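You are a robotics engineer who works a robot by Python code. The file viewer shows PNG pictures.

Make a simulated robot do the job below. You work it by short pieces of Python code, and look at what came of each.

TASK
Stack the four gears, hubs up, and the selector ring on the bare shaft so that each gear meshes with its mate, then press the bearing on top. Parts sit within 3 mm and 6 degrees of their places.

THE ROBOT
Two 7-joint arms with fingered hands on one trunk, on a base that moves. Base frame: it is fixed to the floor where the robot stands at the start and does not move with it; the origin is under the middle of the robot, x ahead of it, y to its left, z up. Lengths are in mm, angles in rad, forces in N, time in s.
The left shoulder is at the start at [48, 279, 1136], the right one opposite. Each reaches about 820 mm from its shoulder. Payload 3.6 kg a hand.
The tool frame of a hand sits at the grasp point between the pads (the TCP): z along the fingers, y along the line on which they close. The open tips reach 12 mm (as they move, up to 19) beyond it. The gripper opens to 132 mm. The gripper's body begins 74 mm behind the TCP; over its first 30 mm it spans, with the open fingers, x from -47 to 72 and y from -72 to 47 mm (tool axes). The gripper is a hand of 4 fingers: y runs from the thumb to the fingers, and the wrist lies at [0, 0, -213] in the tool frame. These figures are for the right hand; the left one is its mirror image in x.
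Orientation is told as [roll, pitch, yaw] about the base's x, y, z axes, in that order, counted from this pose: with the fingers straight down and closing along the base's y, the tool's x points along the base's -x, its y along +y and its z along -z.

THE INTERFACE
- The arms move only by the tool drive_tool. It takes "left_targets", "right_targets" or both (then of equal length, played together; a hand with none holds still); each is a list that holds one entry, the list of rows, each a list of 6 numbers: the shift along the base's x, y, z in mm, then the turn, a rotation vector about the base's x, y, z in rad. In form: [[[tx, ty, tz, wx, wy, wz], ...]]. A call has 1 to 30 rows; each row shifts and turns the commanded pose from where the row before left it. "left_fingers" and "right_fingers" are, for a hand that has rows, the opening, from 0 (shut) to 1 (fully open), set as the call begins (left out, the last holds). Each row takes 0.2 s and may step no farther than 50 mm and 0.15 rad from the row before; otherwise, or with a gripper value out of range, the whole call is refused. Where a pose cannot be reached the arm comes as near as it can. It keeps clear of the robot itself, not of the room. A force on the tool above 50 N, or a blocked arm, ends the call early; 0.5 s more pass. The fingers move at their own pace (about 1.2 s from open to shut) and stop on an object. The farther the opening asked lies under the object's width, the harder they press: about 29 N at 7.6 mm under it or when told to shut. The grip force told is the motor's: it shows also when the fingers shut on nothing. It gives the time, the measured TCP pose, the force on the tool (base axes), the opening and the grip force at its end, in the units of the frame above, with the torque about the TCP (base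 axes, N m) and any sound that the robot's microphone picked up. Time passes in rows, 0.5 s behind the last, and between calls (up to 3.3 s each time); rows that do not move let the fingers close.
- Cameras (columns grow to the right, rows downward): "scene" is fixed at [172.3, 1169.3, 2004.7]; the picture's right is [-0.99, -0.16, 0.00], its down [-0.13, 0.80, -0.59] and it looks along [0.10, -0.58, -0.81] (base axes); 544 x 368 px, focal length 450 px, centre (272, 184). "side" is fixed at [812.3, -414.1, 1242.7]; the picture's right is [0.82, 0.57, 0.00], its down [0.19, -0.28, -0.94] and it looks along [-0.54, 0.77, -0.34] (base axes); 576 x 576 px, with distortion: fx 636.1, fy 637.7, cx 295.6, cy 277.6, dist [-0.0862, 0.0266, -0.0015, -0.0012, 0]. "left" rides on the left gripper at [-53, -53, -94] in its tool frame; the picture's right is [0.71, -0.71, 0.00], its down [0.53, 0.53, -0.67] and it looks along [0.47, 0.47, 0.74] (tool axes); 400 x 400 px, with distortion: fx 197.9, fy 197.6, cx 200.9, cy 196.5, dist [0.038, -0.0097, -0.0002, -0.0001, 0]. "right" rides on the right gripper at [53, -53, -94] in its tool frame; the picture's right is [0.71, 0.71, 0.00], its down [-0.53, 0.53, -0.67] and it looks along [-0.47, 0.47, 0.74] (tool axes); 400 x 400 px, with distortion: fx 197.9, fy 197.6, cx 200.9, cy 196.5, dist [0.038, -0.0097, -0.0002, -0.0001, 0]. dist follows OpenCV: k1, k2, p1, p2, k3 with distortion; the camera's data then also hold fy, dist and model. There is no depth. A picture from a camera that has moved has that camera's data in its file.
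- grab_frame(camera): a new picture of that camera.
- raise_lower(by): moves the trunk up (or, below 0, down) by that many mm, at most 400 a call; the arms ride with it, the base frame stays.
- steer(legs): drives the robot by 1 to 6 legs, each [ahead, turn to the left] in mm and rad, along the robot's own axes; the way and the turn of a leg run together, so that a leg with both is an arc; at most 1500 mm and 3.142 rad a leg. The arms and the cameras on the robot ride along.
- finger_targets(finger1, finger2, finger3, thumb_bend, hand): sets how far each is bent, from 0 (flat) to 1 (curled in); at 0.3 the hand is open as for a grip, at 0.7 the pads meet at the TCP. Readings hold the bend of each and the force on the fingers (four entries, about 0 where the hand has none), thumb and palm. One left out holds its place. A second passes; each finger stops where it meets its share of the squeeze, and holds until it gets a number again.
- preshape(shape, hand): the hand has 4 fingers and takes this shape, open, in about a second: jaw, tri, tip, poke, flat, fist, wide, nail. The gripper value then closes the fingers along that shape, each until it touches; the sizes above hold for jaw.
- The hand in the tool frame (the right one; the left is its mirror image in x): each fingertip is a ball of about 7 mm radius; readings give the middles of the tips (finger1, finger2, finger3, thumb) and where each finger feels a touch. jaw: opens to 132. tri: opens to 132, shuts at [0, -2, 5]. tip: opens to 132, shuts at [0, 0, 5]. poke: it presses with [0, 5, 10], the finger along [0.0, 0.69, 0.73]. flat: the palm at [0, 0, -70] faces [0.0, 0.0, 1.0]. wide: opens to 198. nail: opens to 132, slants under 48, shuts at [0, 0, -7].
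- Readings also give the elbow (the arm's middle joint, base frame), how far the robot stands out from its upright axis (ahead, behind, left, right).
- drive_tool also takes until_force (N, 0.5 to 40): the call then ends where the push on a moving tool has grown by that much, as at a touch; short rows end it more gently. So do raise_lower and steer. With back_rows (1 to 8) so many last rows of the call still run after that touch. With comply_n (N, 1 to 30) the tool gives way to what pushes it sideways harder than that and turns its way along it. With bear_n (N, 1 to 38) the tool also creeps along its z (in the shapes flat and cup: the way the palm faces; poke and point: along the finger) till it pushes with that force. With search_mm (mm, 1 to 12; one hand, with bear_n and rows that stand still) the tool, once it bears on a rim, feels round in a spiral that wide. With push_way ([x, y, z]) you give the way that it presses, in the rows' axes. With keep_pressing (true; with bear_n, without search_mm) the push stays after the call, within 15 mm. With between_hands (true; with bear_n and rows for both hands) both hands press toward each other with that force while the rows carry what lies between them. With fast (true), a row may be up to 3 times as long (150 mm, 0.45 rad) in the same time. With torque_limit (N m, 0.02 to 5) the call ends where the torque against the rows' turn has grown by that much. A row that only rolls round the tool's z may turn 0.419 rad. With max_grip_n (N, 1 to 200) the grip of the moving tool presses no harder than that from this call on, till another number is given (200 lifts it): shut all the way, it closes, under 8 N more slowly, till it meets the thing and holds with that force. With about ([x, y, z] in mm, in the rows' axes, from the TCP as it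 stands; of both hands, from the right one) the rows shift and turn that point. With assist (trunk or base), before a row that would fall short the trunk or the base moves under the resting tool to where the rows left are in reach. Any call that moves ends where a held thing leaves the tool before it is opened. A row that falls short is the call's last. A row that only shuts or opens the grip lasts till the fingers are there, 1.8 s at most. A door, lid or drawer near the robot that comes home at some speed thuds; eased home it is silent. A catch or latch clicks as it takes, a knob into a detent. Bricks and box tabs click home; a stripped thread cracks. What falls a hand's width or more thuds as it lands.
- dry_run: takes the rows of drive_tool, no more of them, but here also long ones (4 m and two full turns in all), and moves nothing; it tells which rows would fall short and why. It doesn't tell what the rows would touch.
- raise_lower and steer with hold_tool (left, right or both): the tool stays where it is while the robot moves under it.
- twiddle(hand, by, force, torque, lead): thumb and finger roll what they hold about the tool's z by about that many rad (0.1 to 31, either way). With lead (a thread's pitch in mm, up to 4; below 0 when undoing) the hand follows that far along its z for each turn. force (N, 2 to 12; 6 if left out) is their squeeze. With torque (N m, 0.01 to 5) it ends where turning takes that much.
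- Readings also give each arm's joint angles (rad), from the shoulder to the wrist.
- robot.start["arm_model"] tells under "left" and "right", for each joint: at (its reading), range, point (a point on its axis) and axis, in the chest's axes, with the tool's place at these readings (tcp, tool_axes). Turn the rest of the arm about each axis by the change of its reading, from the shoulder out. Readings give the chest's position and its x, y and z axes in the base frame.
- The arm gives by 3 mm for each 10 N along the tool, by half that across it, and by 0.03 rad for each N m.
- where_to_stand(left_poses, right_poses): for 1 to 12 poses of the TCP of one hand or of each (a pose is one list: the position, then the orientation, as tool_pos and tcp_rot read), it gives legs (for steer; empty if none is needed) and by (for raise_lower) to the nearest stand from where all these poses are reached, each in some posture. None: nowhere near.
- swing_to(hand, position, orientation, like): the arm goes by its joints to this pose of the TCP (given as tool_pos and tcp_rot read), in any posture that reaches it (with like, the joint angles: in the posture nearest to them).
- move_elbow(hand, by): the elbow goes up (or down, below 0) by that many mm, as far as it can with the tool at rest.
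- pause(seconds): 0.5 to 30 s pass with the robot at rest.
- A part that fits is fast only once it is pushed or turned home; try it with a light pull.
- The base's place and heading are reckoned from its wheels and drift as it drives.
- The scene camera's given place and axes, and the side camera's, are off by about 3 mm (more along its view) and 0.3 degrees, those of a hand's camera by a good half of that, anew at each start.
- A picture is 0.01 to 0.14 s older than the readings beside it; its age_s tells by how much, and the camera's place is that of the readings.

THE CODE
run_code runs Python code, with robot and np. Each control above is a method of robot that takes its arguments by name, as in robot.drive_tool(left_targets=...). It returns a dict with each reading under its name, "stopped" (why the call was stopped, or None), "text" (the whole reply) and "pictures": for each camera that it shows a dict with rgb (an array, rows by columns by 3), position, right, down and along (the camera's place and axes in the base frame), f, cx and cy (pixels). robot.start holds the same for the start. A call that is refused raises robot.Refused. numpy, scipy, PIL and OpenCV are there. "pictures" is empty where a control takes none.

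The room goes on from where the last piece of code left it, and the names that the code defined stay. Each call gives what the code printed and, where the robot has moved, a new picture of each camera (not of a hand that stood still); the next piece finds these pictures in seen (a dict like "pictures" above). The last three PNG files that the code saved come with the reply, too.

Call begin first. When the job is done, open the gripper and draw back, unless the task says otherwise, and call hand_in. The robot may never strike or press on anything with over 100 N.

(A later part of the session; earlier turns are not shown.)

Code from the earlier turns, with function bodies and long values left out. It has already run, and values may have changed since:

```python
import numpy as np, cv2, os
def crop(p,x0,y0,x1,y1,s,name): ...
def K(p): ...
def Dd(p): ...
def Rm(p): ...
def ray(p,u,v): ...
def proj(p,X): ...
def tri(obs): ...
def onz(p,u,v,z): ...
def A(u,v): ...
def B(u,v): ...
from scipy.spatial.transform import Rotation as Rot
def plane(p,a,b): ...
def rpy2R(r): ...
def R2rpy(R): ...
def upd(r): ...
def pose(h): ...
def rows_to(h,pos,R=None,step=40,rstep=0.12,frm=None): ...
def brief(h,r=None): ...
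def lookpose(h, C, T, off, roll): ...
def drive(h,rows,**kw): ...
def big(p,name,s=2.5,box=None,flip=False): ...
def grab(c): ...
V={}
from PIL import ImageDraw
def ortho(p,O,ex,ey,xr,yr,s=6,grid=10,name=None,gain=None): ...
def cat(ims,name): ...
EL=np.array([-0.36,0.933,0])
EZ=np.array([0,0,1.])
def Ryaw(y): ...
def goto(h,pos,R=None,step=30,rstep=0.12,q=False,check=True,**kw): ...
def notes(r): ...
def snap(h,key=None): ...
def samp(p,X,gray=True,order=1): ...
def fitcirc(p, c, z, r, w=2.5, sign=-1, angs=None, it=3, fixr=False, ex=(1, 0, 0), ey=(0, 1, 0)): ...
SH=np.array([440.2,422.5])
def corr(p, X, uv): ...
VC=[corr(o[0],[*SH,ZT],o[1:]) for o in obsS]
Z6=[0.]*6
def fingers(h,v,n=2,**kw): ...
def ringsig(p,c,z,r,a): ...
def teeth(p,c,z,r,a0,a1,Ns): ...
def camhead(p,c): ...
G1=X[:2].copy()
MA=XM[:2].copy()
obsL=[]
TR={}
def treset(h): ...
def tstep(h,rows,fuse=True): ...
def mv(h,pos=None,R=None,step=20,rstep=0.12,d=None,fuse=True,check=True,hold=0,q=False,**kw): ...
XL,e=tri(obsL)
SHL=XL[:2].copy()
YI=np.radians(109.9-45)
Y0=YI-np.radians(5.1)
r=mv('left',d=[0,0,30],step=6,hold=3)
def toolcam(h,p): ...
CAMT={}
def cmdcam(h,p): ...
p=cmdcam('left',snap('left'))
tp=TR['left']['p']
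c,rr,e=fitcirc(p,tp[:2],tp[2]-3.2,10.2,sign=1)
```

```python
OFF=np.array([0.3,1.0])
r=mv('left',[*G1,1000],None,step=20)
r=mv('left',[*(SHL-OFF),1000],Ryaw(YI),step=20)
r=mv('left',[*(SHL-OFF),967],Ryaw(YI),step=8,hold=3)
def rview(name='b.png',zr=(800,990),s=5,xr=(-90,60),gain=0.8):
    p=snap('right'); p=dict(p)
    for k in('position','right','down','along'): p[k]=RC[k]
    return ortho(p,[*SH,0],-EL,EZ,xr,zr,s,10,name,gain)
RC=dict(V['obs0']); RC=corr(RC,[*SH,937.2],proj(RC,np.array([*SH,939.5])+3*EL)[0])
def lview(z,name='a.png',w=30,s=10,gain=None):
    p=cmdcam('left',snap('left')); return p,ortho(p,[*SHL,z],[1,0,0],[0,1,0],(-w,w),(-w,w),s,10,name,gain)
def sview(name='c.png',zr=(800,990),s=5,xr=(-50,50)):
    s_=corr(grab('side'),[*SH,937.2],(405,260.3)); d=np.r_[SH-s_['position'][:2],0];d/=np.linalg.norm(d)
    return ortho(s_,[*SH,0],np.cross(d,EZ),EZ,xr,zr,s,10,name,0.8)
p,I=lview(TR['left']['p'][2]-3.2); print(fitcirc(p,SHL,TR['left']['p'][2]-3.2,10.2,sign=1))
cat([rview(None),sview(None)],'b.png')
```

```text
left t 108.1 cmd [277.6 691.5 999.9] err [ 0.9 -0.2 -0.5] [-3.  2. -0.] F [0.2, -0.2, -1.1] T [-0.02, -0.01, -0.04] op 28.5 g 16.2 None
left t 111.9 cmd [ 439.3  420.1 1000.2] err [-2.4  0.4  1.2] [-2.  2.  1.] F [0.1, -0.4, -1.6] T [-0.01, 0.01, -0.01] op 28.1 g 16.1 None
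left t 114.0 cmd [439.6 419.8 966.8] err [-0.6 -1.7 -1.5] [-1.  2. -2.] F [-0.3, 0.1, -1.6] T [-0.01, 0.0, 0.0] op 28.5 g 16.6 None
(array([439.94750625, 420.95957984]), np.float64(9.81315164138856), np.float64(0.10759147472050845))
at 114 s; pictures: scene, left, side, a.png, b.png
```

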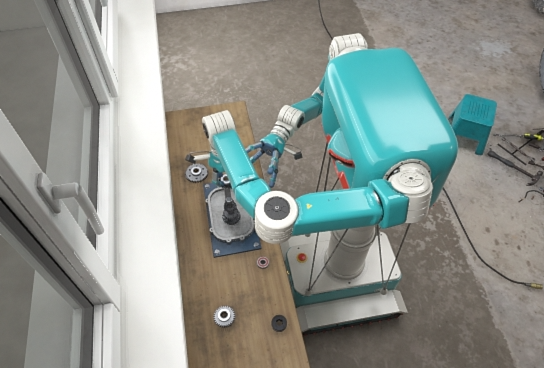

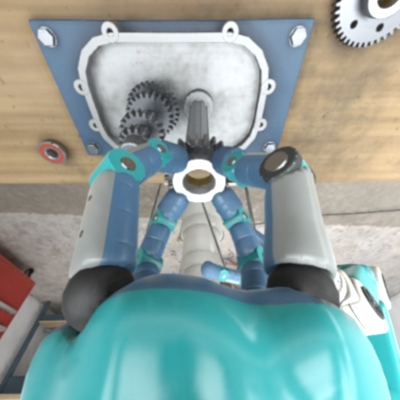

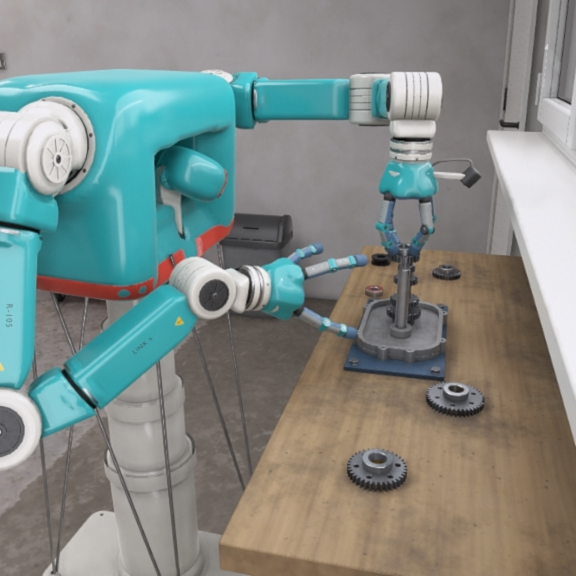

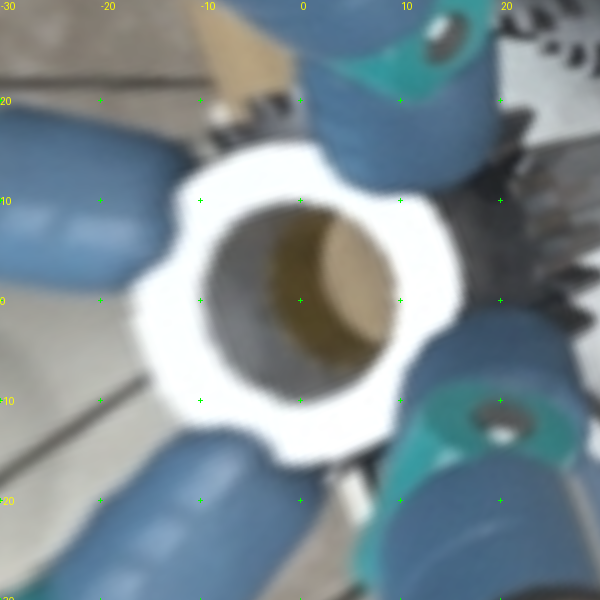

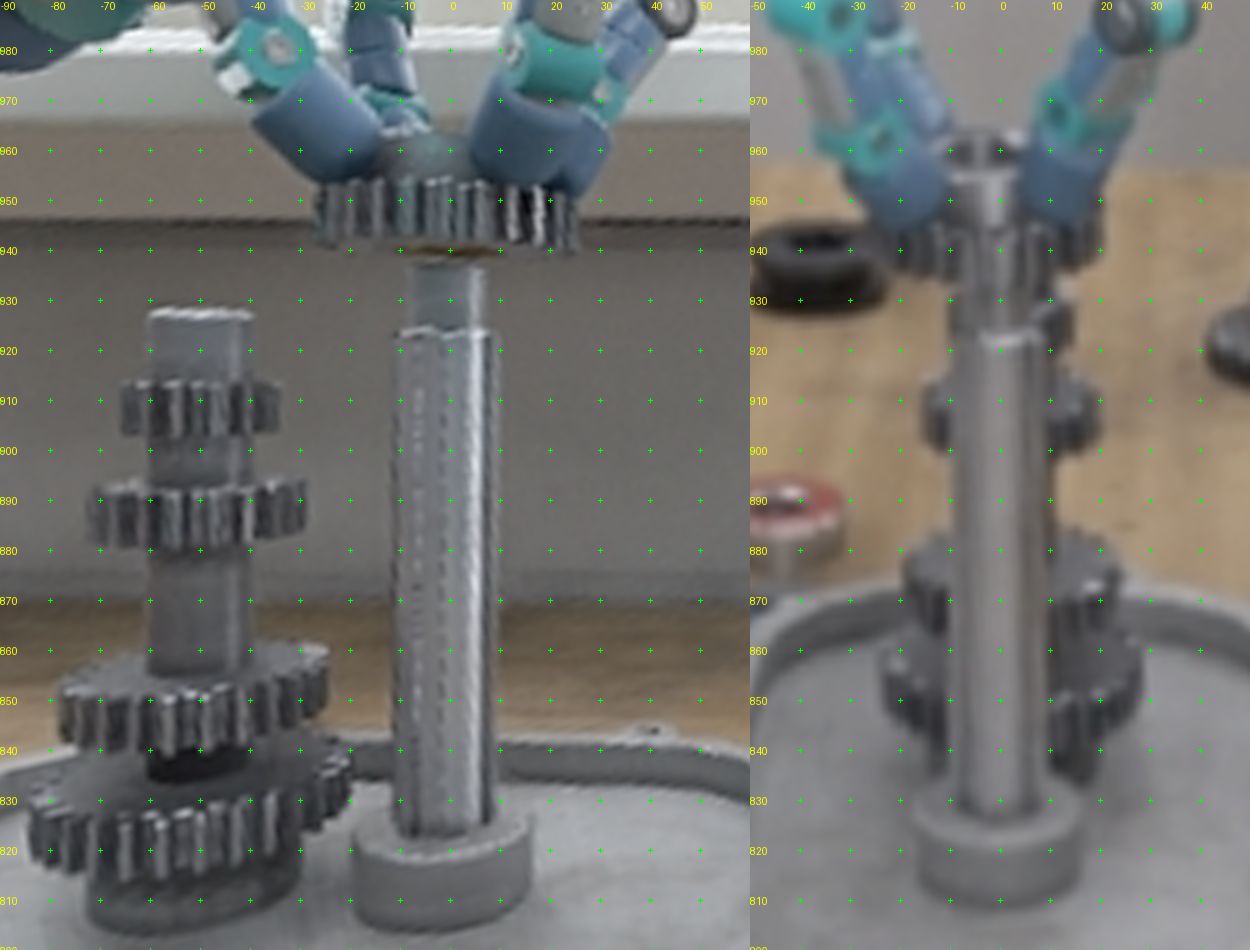

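```python
def down(h,z,f=4,step=1.5,**kw):
    t=dict(TR[h]); r=mv(h,[*t['p'][:2],z],None,step=step,until_force=f,**kw)
    if r['stopped']:
        TR[h]=dict(p=np.r_[t['p'][:2],r[h+'_tool_pos'][2]],R=t['R'],n=t['n'])
    return r
r=down('left',935); print(r['left_tool_pos'],r['left_finger forces'])
p,I=lview(TR['left']['p'][2]-4)
cat([rview(None),sview(None)],'b.png')
```

```text
left t 117.7 cmd [440.2 420.4 947. ] err [0. 0. 0.] [0. 0. 0.] F [1.3, 1.8, 0.3] T [0.03, -0.04, -0.02] op 28.6 g 15.9 stopped in row 16 (left hand): the force on the tool changed by as much as was asked; the commanded pose now lies on the row's line, as far along as the tool got
  >> stopped in row 16 (left hand): the force on the tool changed by as much as was asked; the commanded pose now lies on the row's line, as far along as the tool got
[440.2, 420.4, 947.0] [16.5, 14.9, 13.8, 0.0, 15.4, 0.0]
at 118 s; pictures: scene, left, side, a.png, b.png
```

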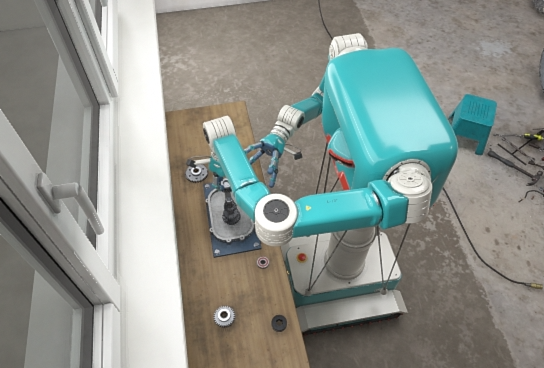

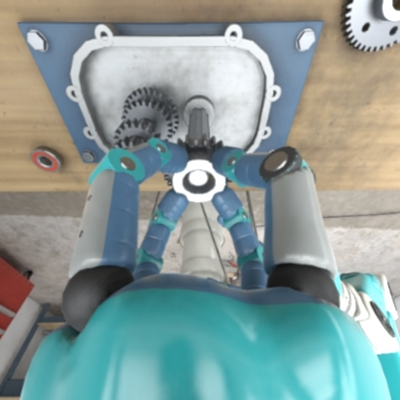

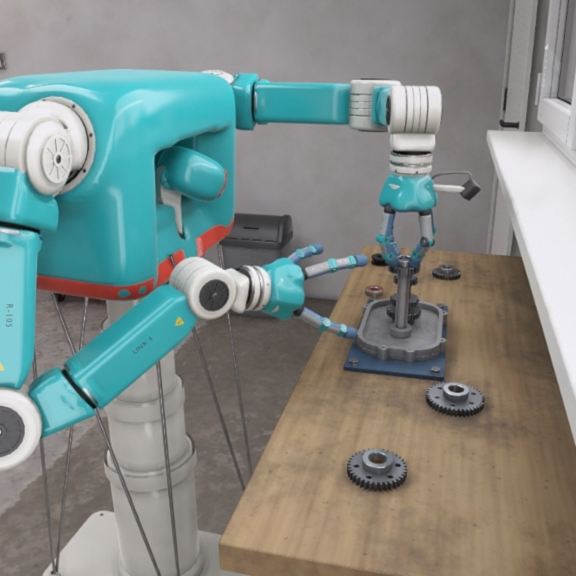

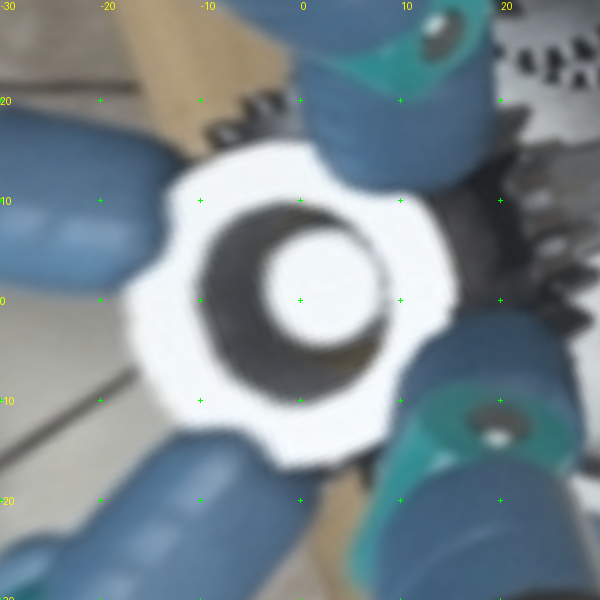

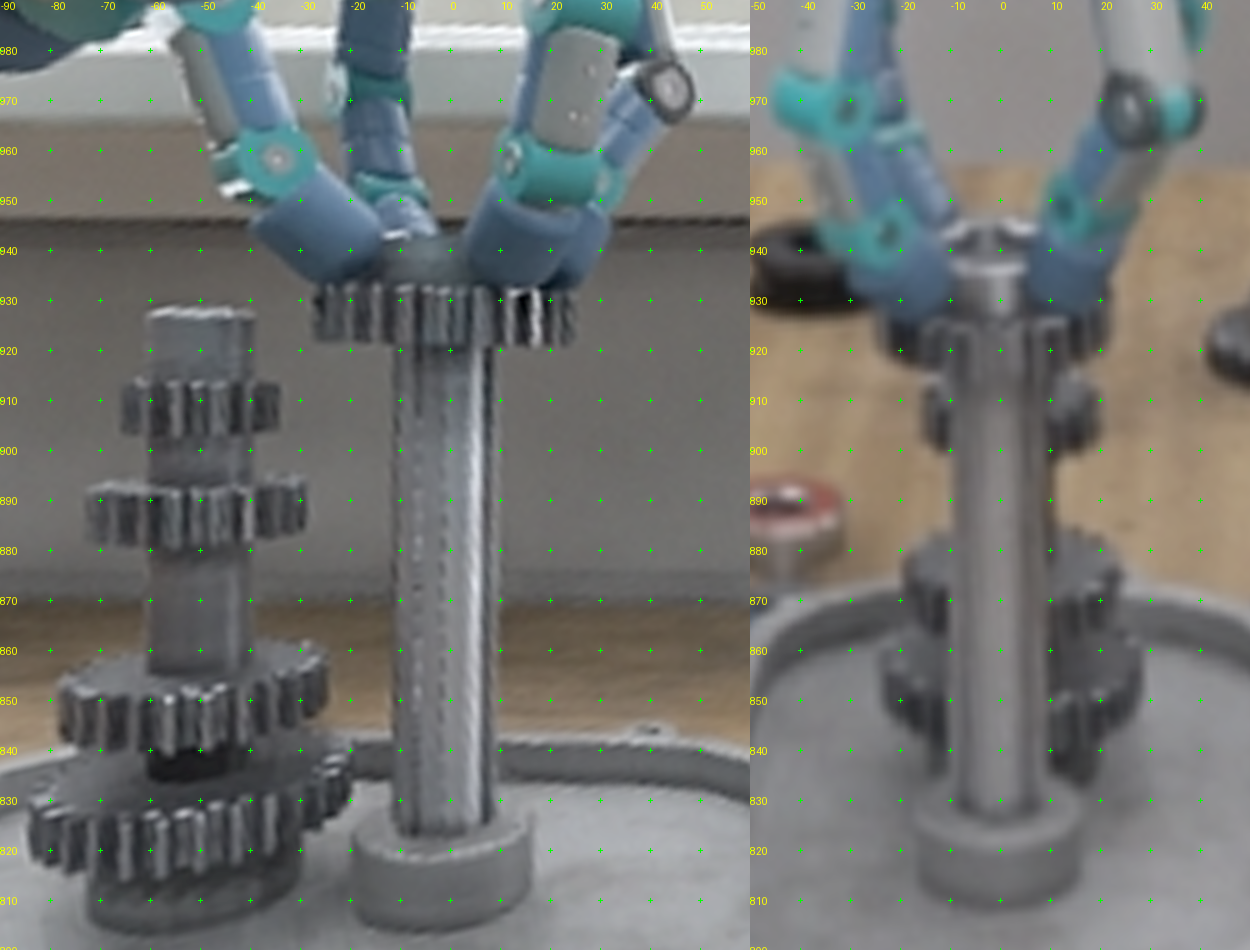

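```python
r=mv('left',d=[0.35,0.45,0],hold=2,fuse=False)
r=down('left',925,f=5,fuse=False,hold=2)
if not r['stopped']:
    r=down('left',895,f=5,fuse=False,hold=2)
print(r['left_tool_pos'],r['left_finger forces'])
p,I=lview(TR['left']['p'][2]-4)
cat([rview(None),sview(None)],'b.png')
```

```text
left t 118.8 cmd [440.  420.3 947. ] err [0.1 0.1 0. ] [ 1.  1. -2.] F [2.0, 1.0, 0.4] T [0.02, -0.05, 0.01] op 28.6 g 16.1 None
left t 122.7 cmd [440.  420.3 925. ] err [ 0.6  0.4 -0.4] [-1.  2. -2.] F [0.9, 2.6, -0.4] T [0.01, -0.01, -0.03] op 28.7 g 16.0 None
left t 127.6 cmd [440.  420.3 895. ] err [ 1.4 -0.8  0.5] [ 3.  1. -1.] F [3.0, 3.1, -0.5] T [0.01, -0.02, -0.01] op 29.0 g 16.2 None
[441.4, 419.5, 895.5] [15.8, 15.0, 13.4, 0.0, 14.4, 0.1]
at 128 s; pictures: scene, left, side, a.png, b.png
```

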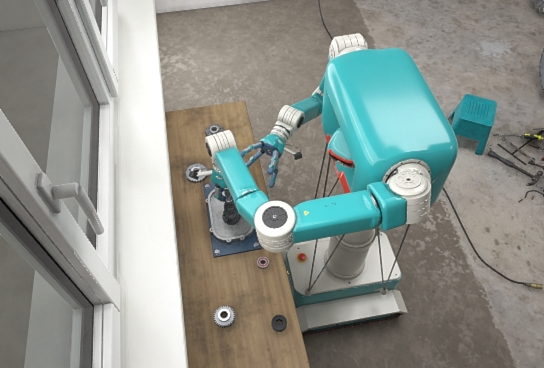

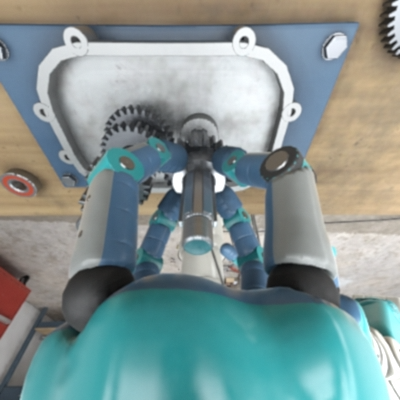

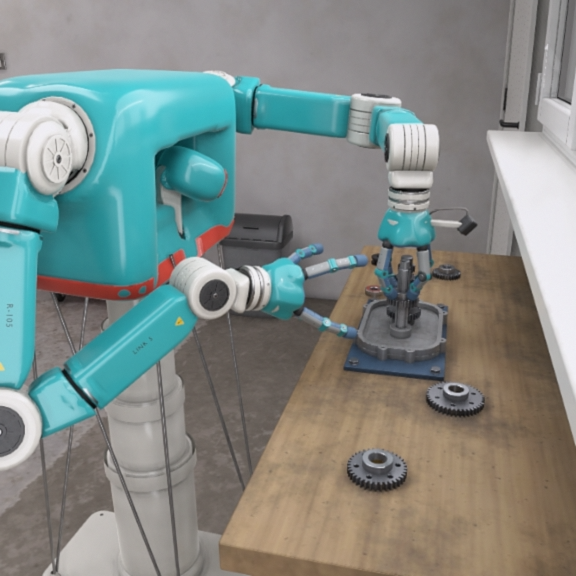

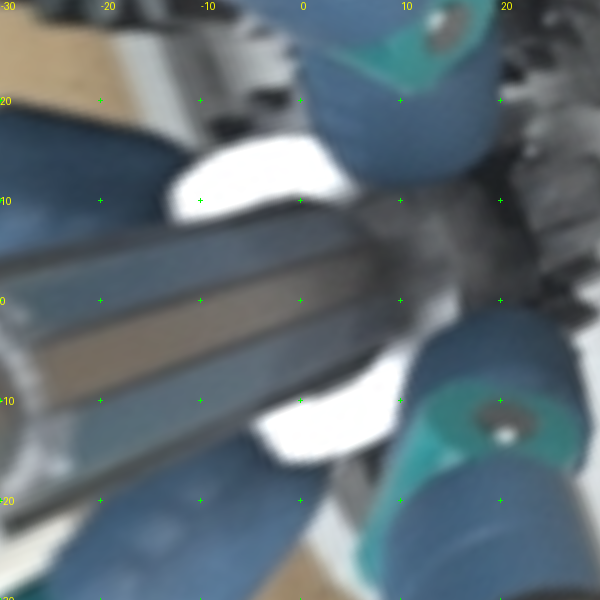

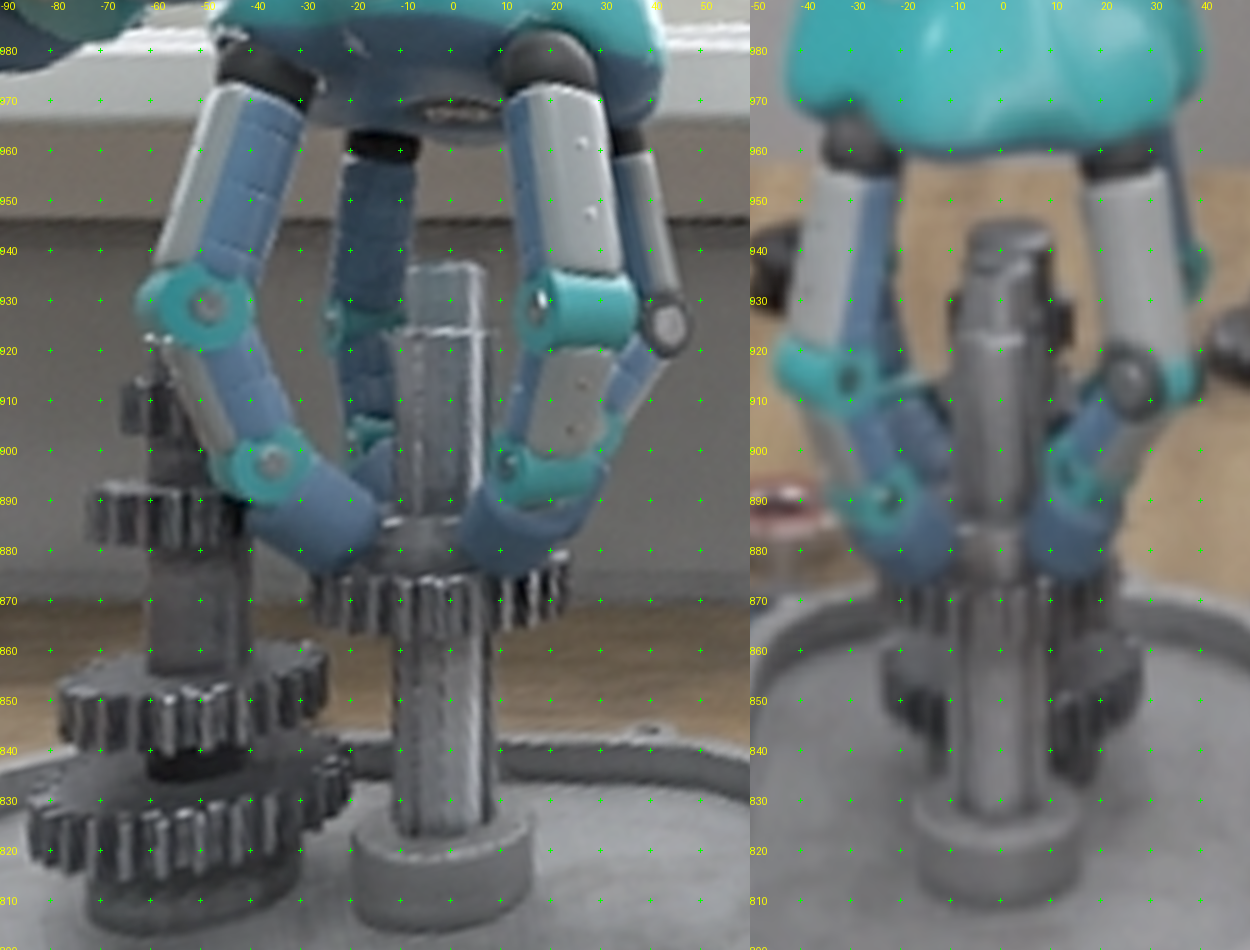

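```python
r=mv('left',d=[0.6,0.7,0],hold=3,fuse=False)
r=down('left',872,f=4,fuse=False,hold=3)
if not r['stopped']:
    r=down('left',864,f=2.5,step=0.6,fuse=False,hold=2)
print(r['left_tool_pos'],r['left_finger forces'])
p,I=lview(TR['left']['p'][2]-15,w=40,s=8,gain=0.6)
cat([rview(None),sview(None)],'b.png')
```

```text
left t 128.9 cmd [440.6 421.  895. ] err [ 1.  -1.6  0.3] [ 1.  2. -1.] F [1.0, 1.6, -0.4] T [0.01, -0.01, -0.02] op 29.0 g 16.0 None
left t 133.2 cmd [440.6 421.  872. ] err [ 0.3 -0.7 -0.7] [ 1.  2. -1.] F [1.2, 2.8, 0.0] T [0.01, 0.01, 0.01] op 29.1 g 15.9 None
left t 134.8 cmd [440.3 420.1 868.7] err [0. 0. 0.] [0. 0. 0.] F [1.3, 1.4, -0.8] T [0.02, -0.02, 0.01] op 29.1 g 16.0 stopped in row 6 (left hand): the force on the tool changed by as much as was asked; the commanded pose now lies on the row's line, as far along as the tool got
  >> stopped in row 6 (left hand): the force on the tool changed by as much as was asked; the commanded pose now lies on the row's line, as far along as the tool got
[440.3, 420.1, 868.7] [14.7, 14.8, 13.2, 0.0, 15.0, 0.0]
at 135 s; pictures: scene, left, side, a.png, b.png
```

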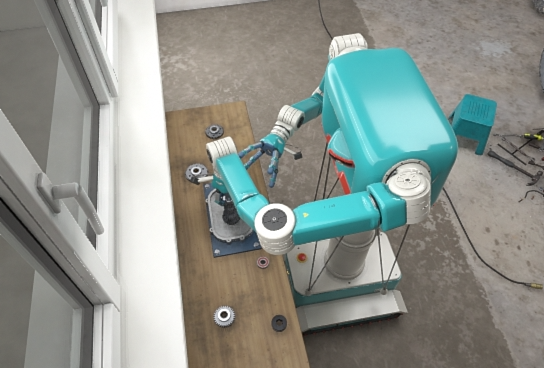

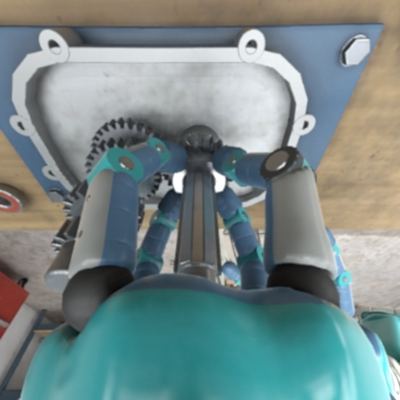

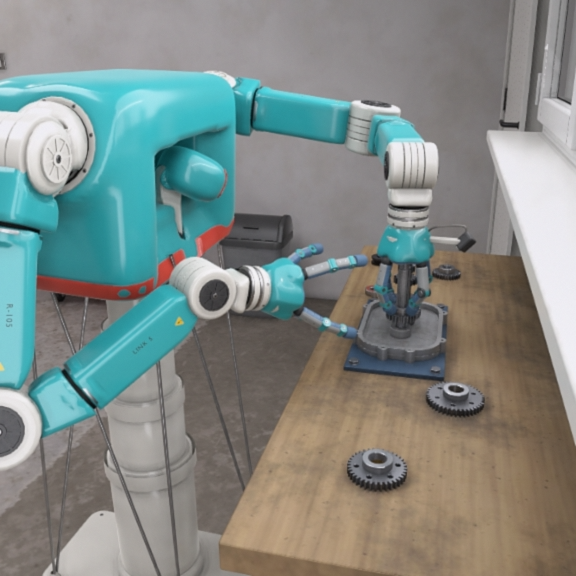

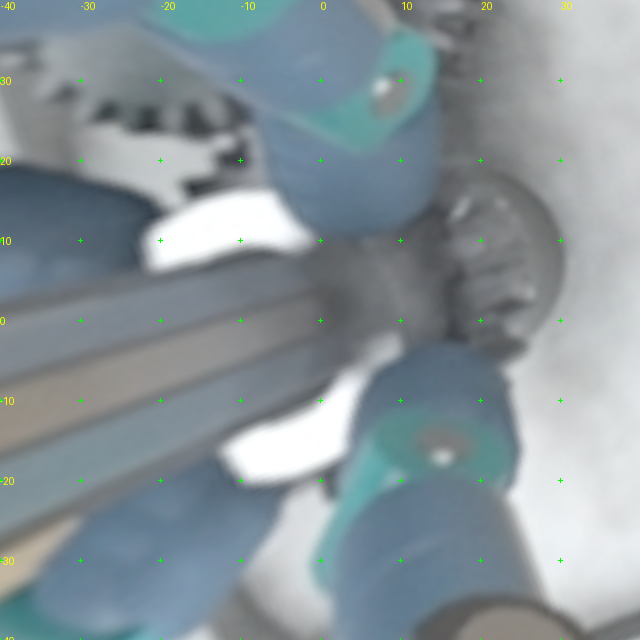

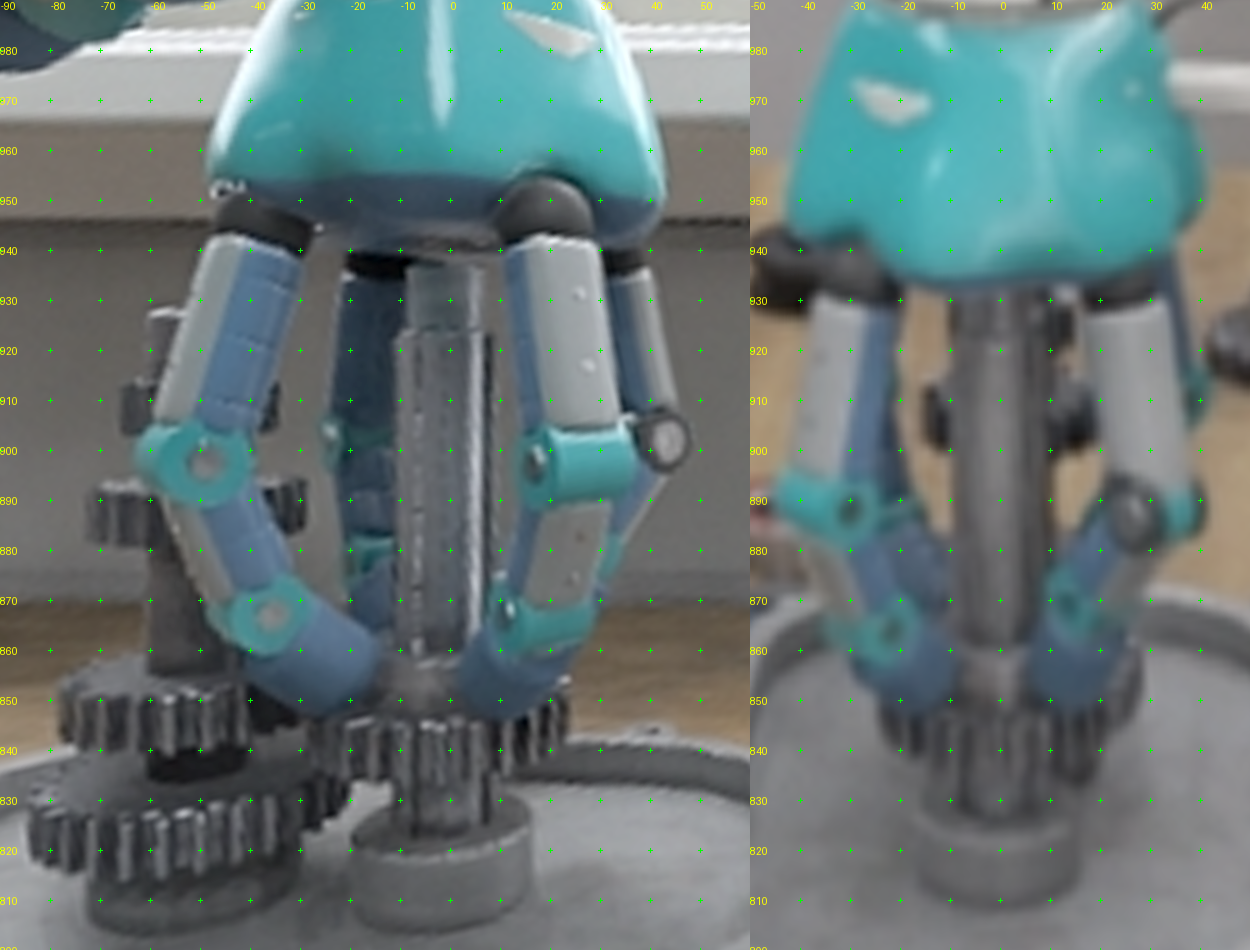

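```python
r=mv('left',d=[0.2,0.4,-1.2],hold=2,fuse=False)
r=fingers('left',0.32,5); brief('left')
cat([rview(None),sview(None)],'b.png')
```

```text
left t 135.9 cmd [440.8 421.4 867.5] err [-0.1 -0.3  1.9] [-0.  1. -2.] F [1.5, 0.4, -2.4] T [-0.01, -0.03, 0.0] op 28.8 g 16.1 None
left t 137.9 pos [440.3, 421.2, 869.6] rot [0.001, 0.001, 1.131] F [-0.3, 0.8, 0.0] T [0.0, 0.01, -0.04] open 42.8 grip 0.0 stopped None
at 138 s; pictures: scene, left, side, b.png
```

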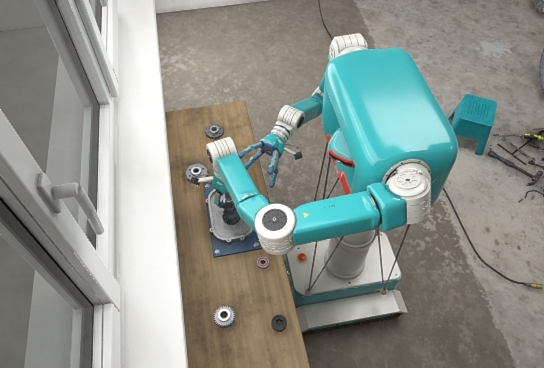

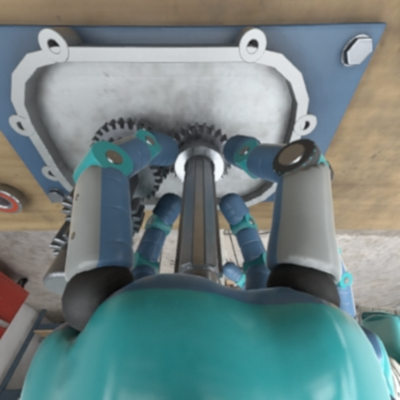

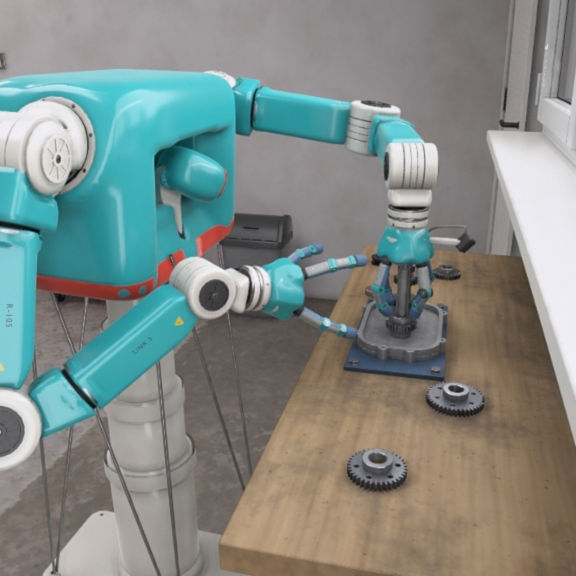

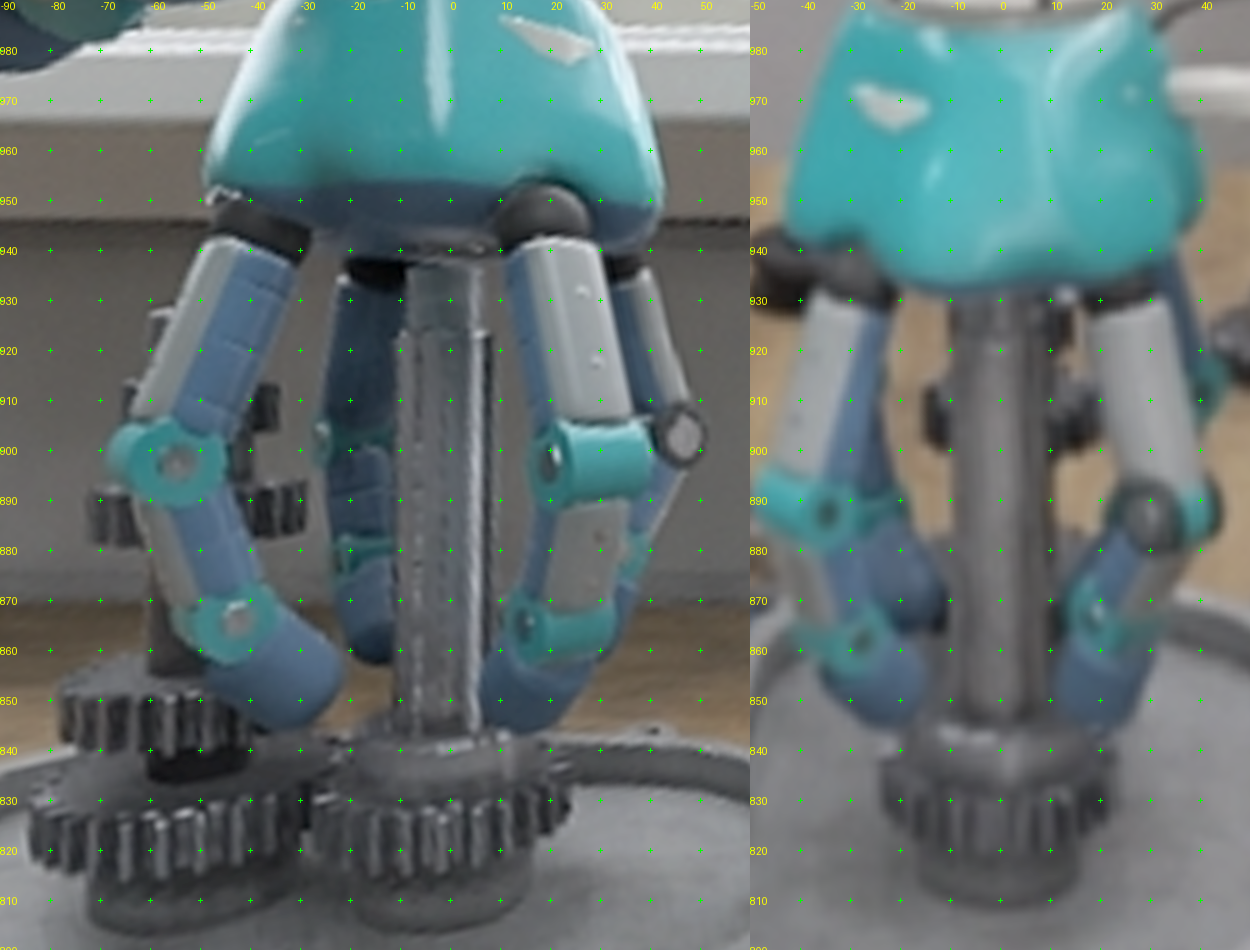

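```python
SHL=np.array([440.8,421.7])
r=mv('left',[440.6,421.5,965],None,step=8,hold=2)
r=fingers('left',0.55,3)
p=cmdcam('left',snap('left','l_after1'))
ortho(p,[*SHL,835],[1,0,0],[0,1,0],(-55,40),(-35,85),7,10,'a.png',0.7)
cat([rview(None),sview(None)],'b.png')
r=mv('left',[440.6,421.5,1000],None,step=15)
G2=np.array([379.,763.])
r=mv('left',[*G2,1000],Ryaw(0),step=25)
r=mv('left',[*G2,860],Ryaw(0),step=15,hold=2)
p=cmdcam('left',snap('left','lg2_0'))
ortho(p,[*G2,820],[1,0,0],[0,1,0],(-50,50),(-50,50),6,10,'c.png')
```

```text
left t 141.2 cmd [440.6 421.4 965.1] err [ 0.1 -0.8  0.9] [-0.  1. -2.] F [1.5, -0.2, 0.5] T [-0.01, 0.02, 0.01] op 42.8 g 0.0 None
left t 143.3 cmd [ 440.7  421.5 1000.1] err [0.8 0.2 0.7] [-0.  1. -1.] F [-0.1, -0.1, 1.0] T [-0.01, 0.03, 0.0] op 72.5 g 0.1 None
left t 146.6 cmd [ 379.2  762.8 1000.2] err [ 1.7 -1.6  1.4] [-4. -2. -3.] F [0.1, 0.7, 0.7] T [-0.02, -0.01, -0.02] op 72.5 g 0.1 None
left t 149.0 cmd [379.  762.7 860.4] err [ 0.3 -2.6  3.1] [-2.  0. -1.] F [0.4, -0.1, 0.4] T [0.01, 0.0, 0.02] op 72.5 g 0.0 None
at 149 s; pictures: scene, left, side, a.png, b.png, c.png
```

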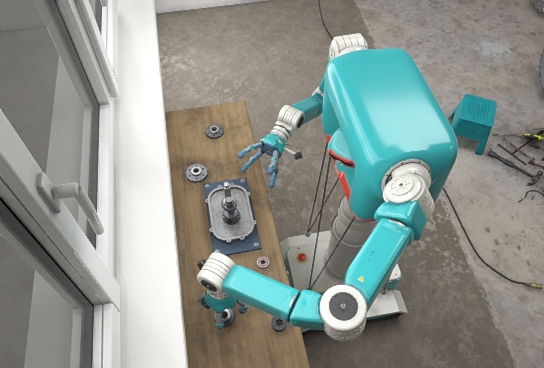

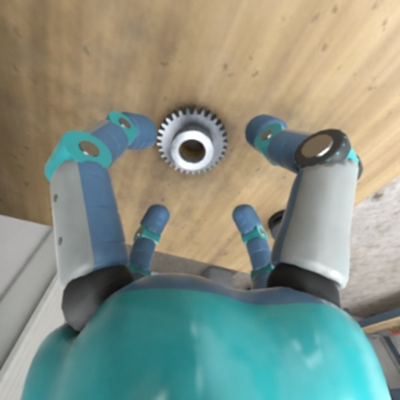

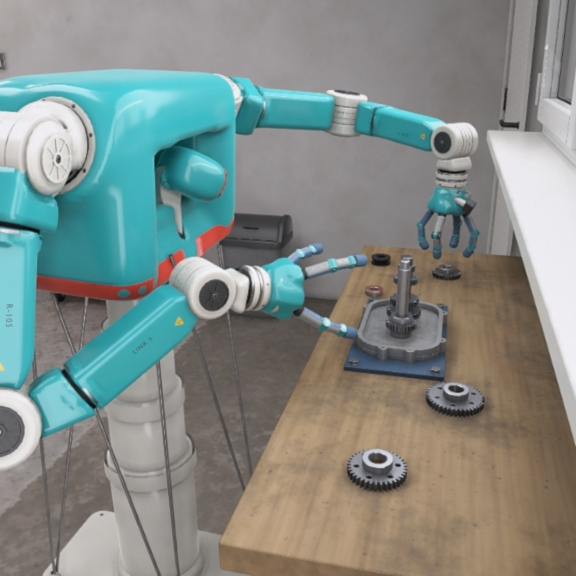

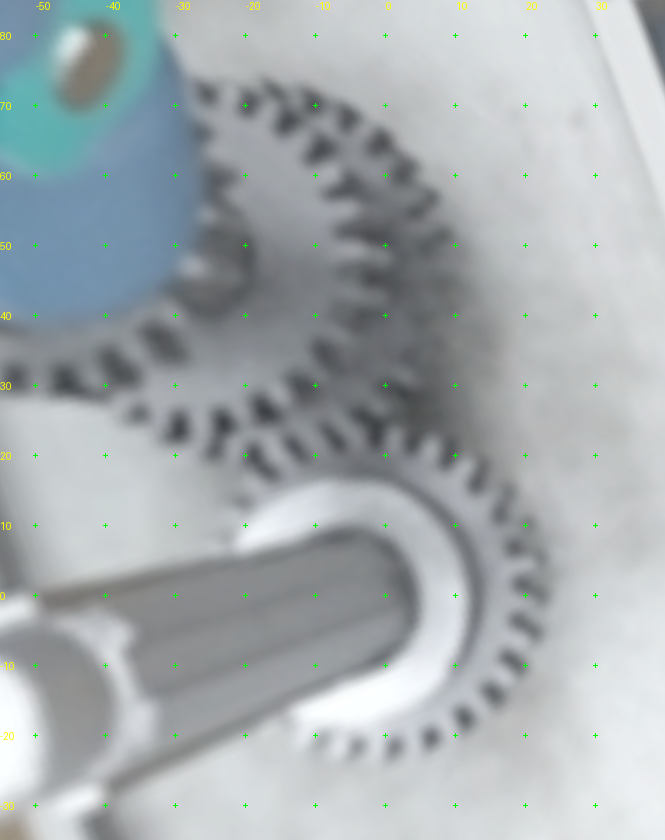

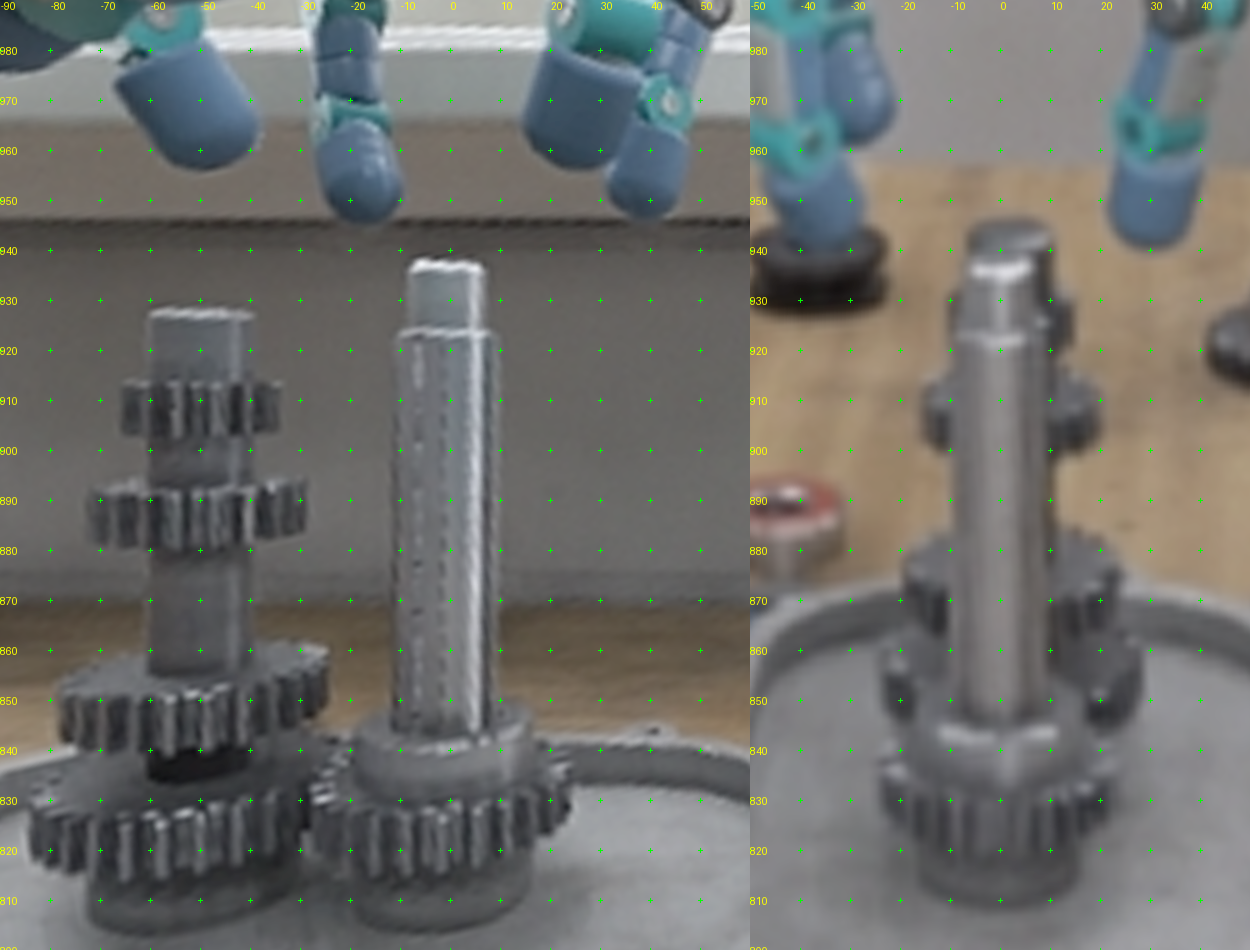

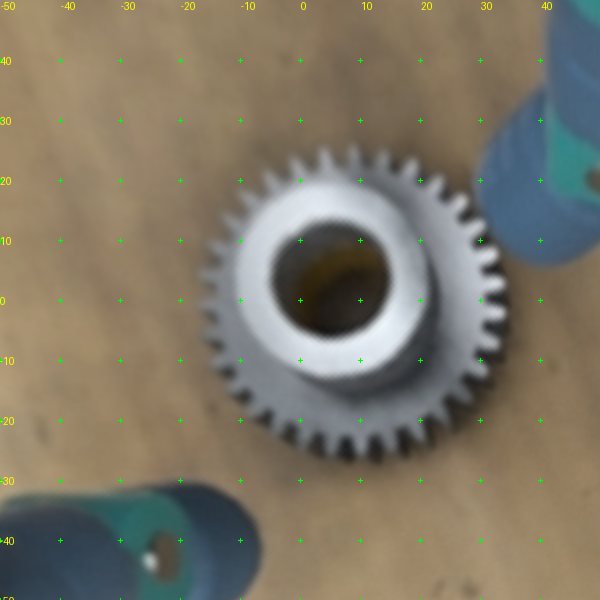

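```python
c,rr,e=fitcirc(p,[384.2,766.5],820,10.2,sign=1); print(c,rr,e); G2=c
r=mv('left',[*G2,855],Ryaw(-0.6),step=15,hold=2)
p2=cmdcam('left',snap('left','lg2_1')); c2,rr,e=fitcirc(p2,G2,820,10.2,sign=1); print(c2,rr,e)
for q,cc in((p,c),(p2,c2)):
    h=camhead(q,cc); print([np.round(teeth(q,cc,810,r,h-110,h+110,np.arange(26,40)),1) for r in (25.5,26.5,27.5)])
def mateview(z,R,name,views=(2,3,5,4)):
    ims=[]
    for i in views:
        I=ortho(VC[i],[*MA,z],[1,0,0],[0,1,0],(-R-4,R+4),(-R-4,R+4),380/(2*R+8),0,gain=0.7); d=ImageDraw.Draw(I); s=380/(2*R+8)
        for a in range(-120,-19,10):
            u=np.array([np.cos(np.radians(a)),-np.sin(np.radians(a))]); c0=np.array([R+4,R+4])*s
            d.line([*(c0+u*(R+1)*s),*(c0+u*(R+3)*s)],fill=(255,0,0) if a==-70 else (0,255,0))
        ims.append(I)
    cat(ims,name)
mateview(854,25,'a.png');mateview(891,20.5,'b.png');mateview(912,15,'c.png')
for z,r_,Ns in((854,23.2,np.arange(20,30)),(891,18.6,np.arange(15,25)),(912,13,np.arange(10,18))):
    for i in (2,3,5,4,0,1):
        N,A_,ph=teeth(VC[i],MA,z,r_,-125,-15,Ns); pit=360/N
        print(z,i,N,round(A_,1),'tooth nearest line',round((ph+70.1+pit/2)%pit-pit/2,1))
```

```text
[384.16335577 766.54054628] 9.89666068007969 0.09248603959623836
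left t 150.5 cmd [384.4 766.4 855. ] err [ 1.6 -1.2 -0.2] [-0. -2.  1.] F [0.2, 0.9, -0.1] T [-0.02, 0.02, 0.01] op 72.5 g 0.0 None
[383.82086805 766.40030201] 10.008494410927058 0.09132316327120105
[array([31. , 15. , -4.3]), array([31. , 13.8, -4.3]), array([31. ,  7.7, -4.4])]
[array([31. , 15.4, -4.5]), array([31. , 14.9, -4.5]), array([31. ,  9.8, -4.5])]
854 2 25 23.1 tooth nearest line 0.5
854 3 25 13.0 tooth nearest line 0.0
854 5 24 7.9 tooth nearest line -1.4
854 4 28 3.7 tooth nearest line 3.5
854 0 20 4.7 tooth nearest line 4.4
854 1 25 2.9 tooth nearest line -3.4
891 2 20 21.0 tooth nearest line 0.6
891 3 19 18.2 tooth nearest line 1.5
891 5 19 6.4 tooth nearest line -1.9
891 4 20 4.2 tooth nearest line -1.7
891 0 19 12.1 tooth nearest line -1.2
891 1 20 13.0 tooth nearest line -0.7
912 2 14 22.9 tooth nearest line -0.1
912 3 13 23.1 tooth nearest line 1.0
912 5 14 7.9 tooth nearest line -1.2
912 4 14 3.8 tooth nearest line 0.2
912 0 14 9.9 tooth nearest line -0.8
912 1 14 9.5 tooth nearest line -2.4
at 151 s; pictures: scene, left, side, a.png, b.png, c.png
```

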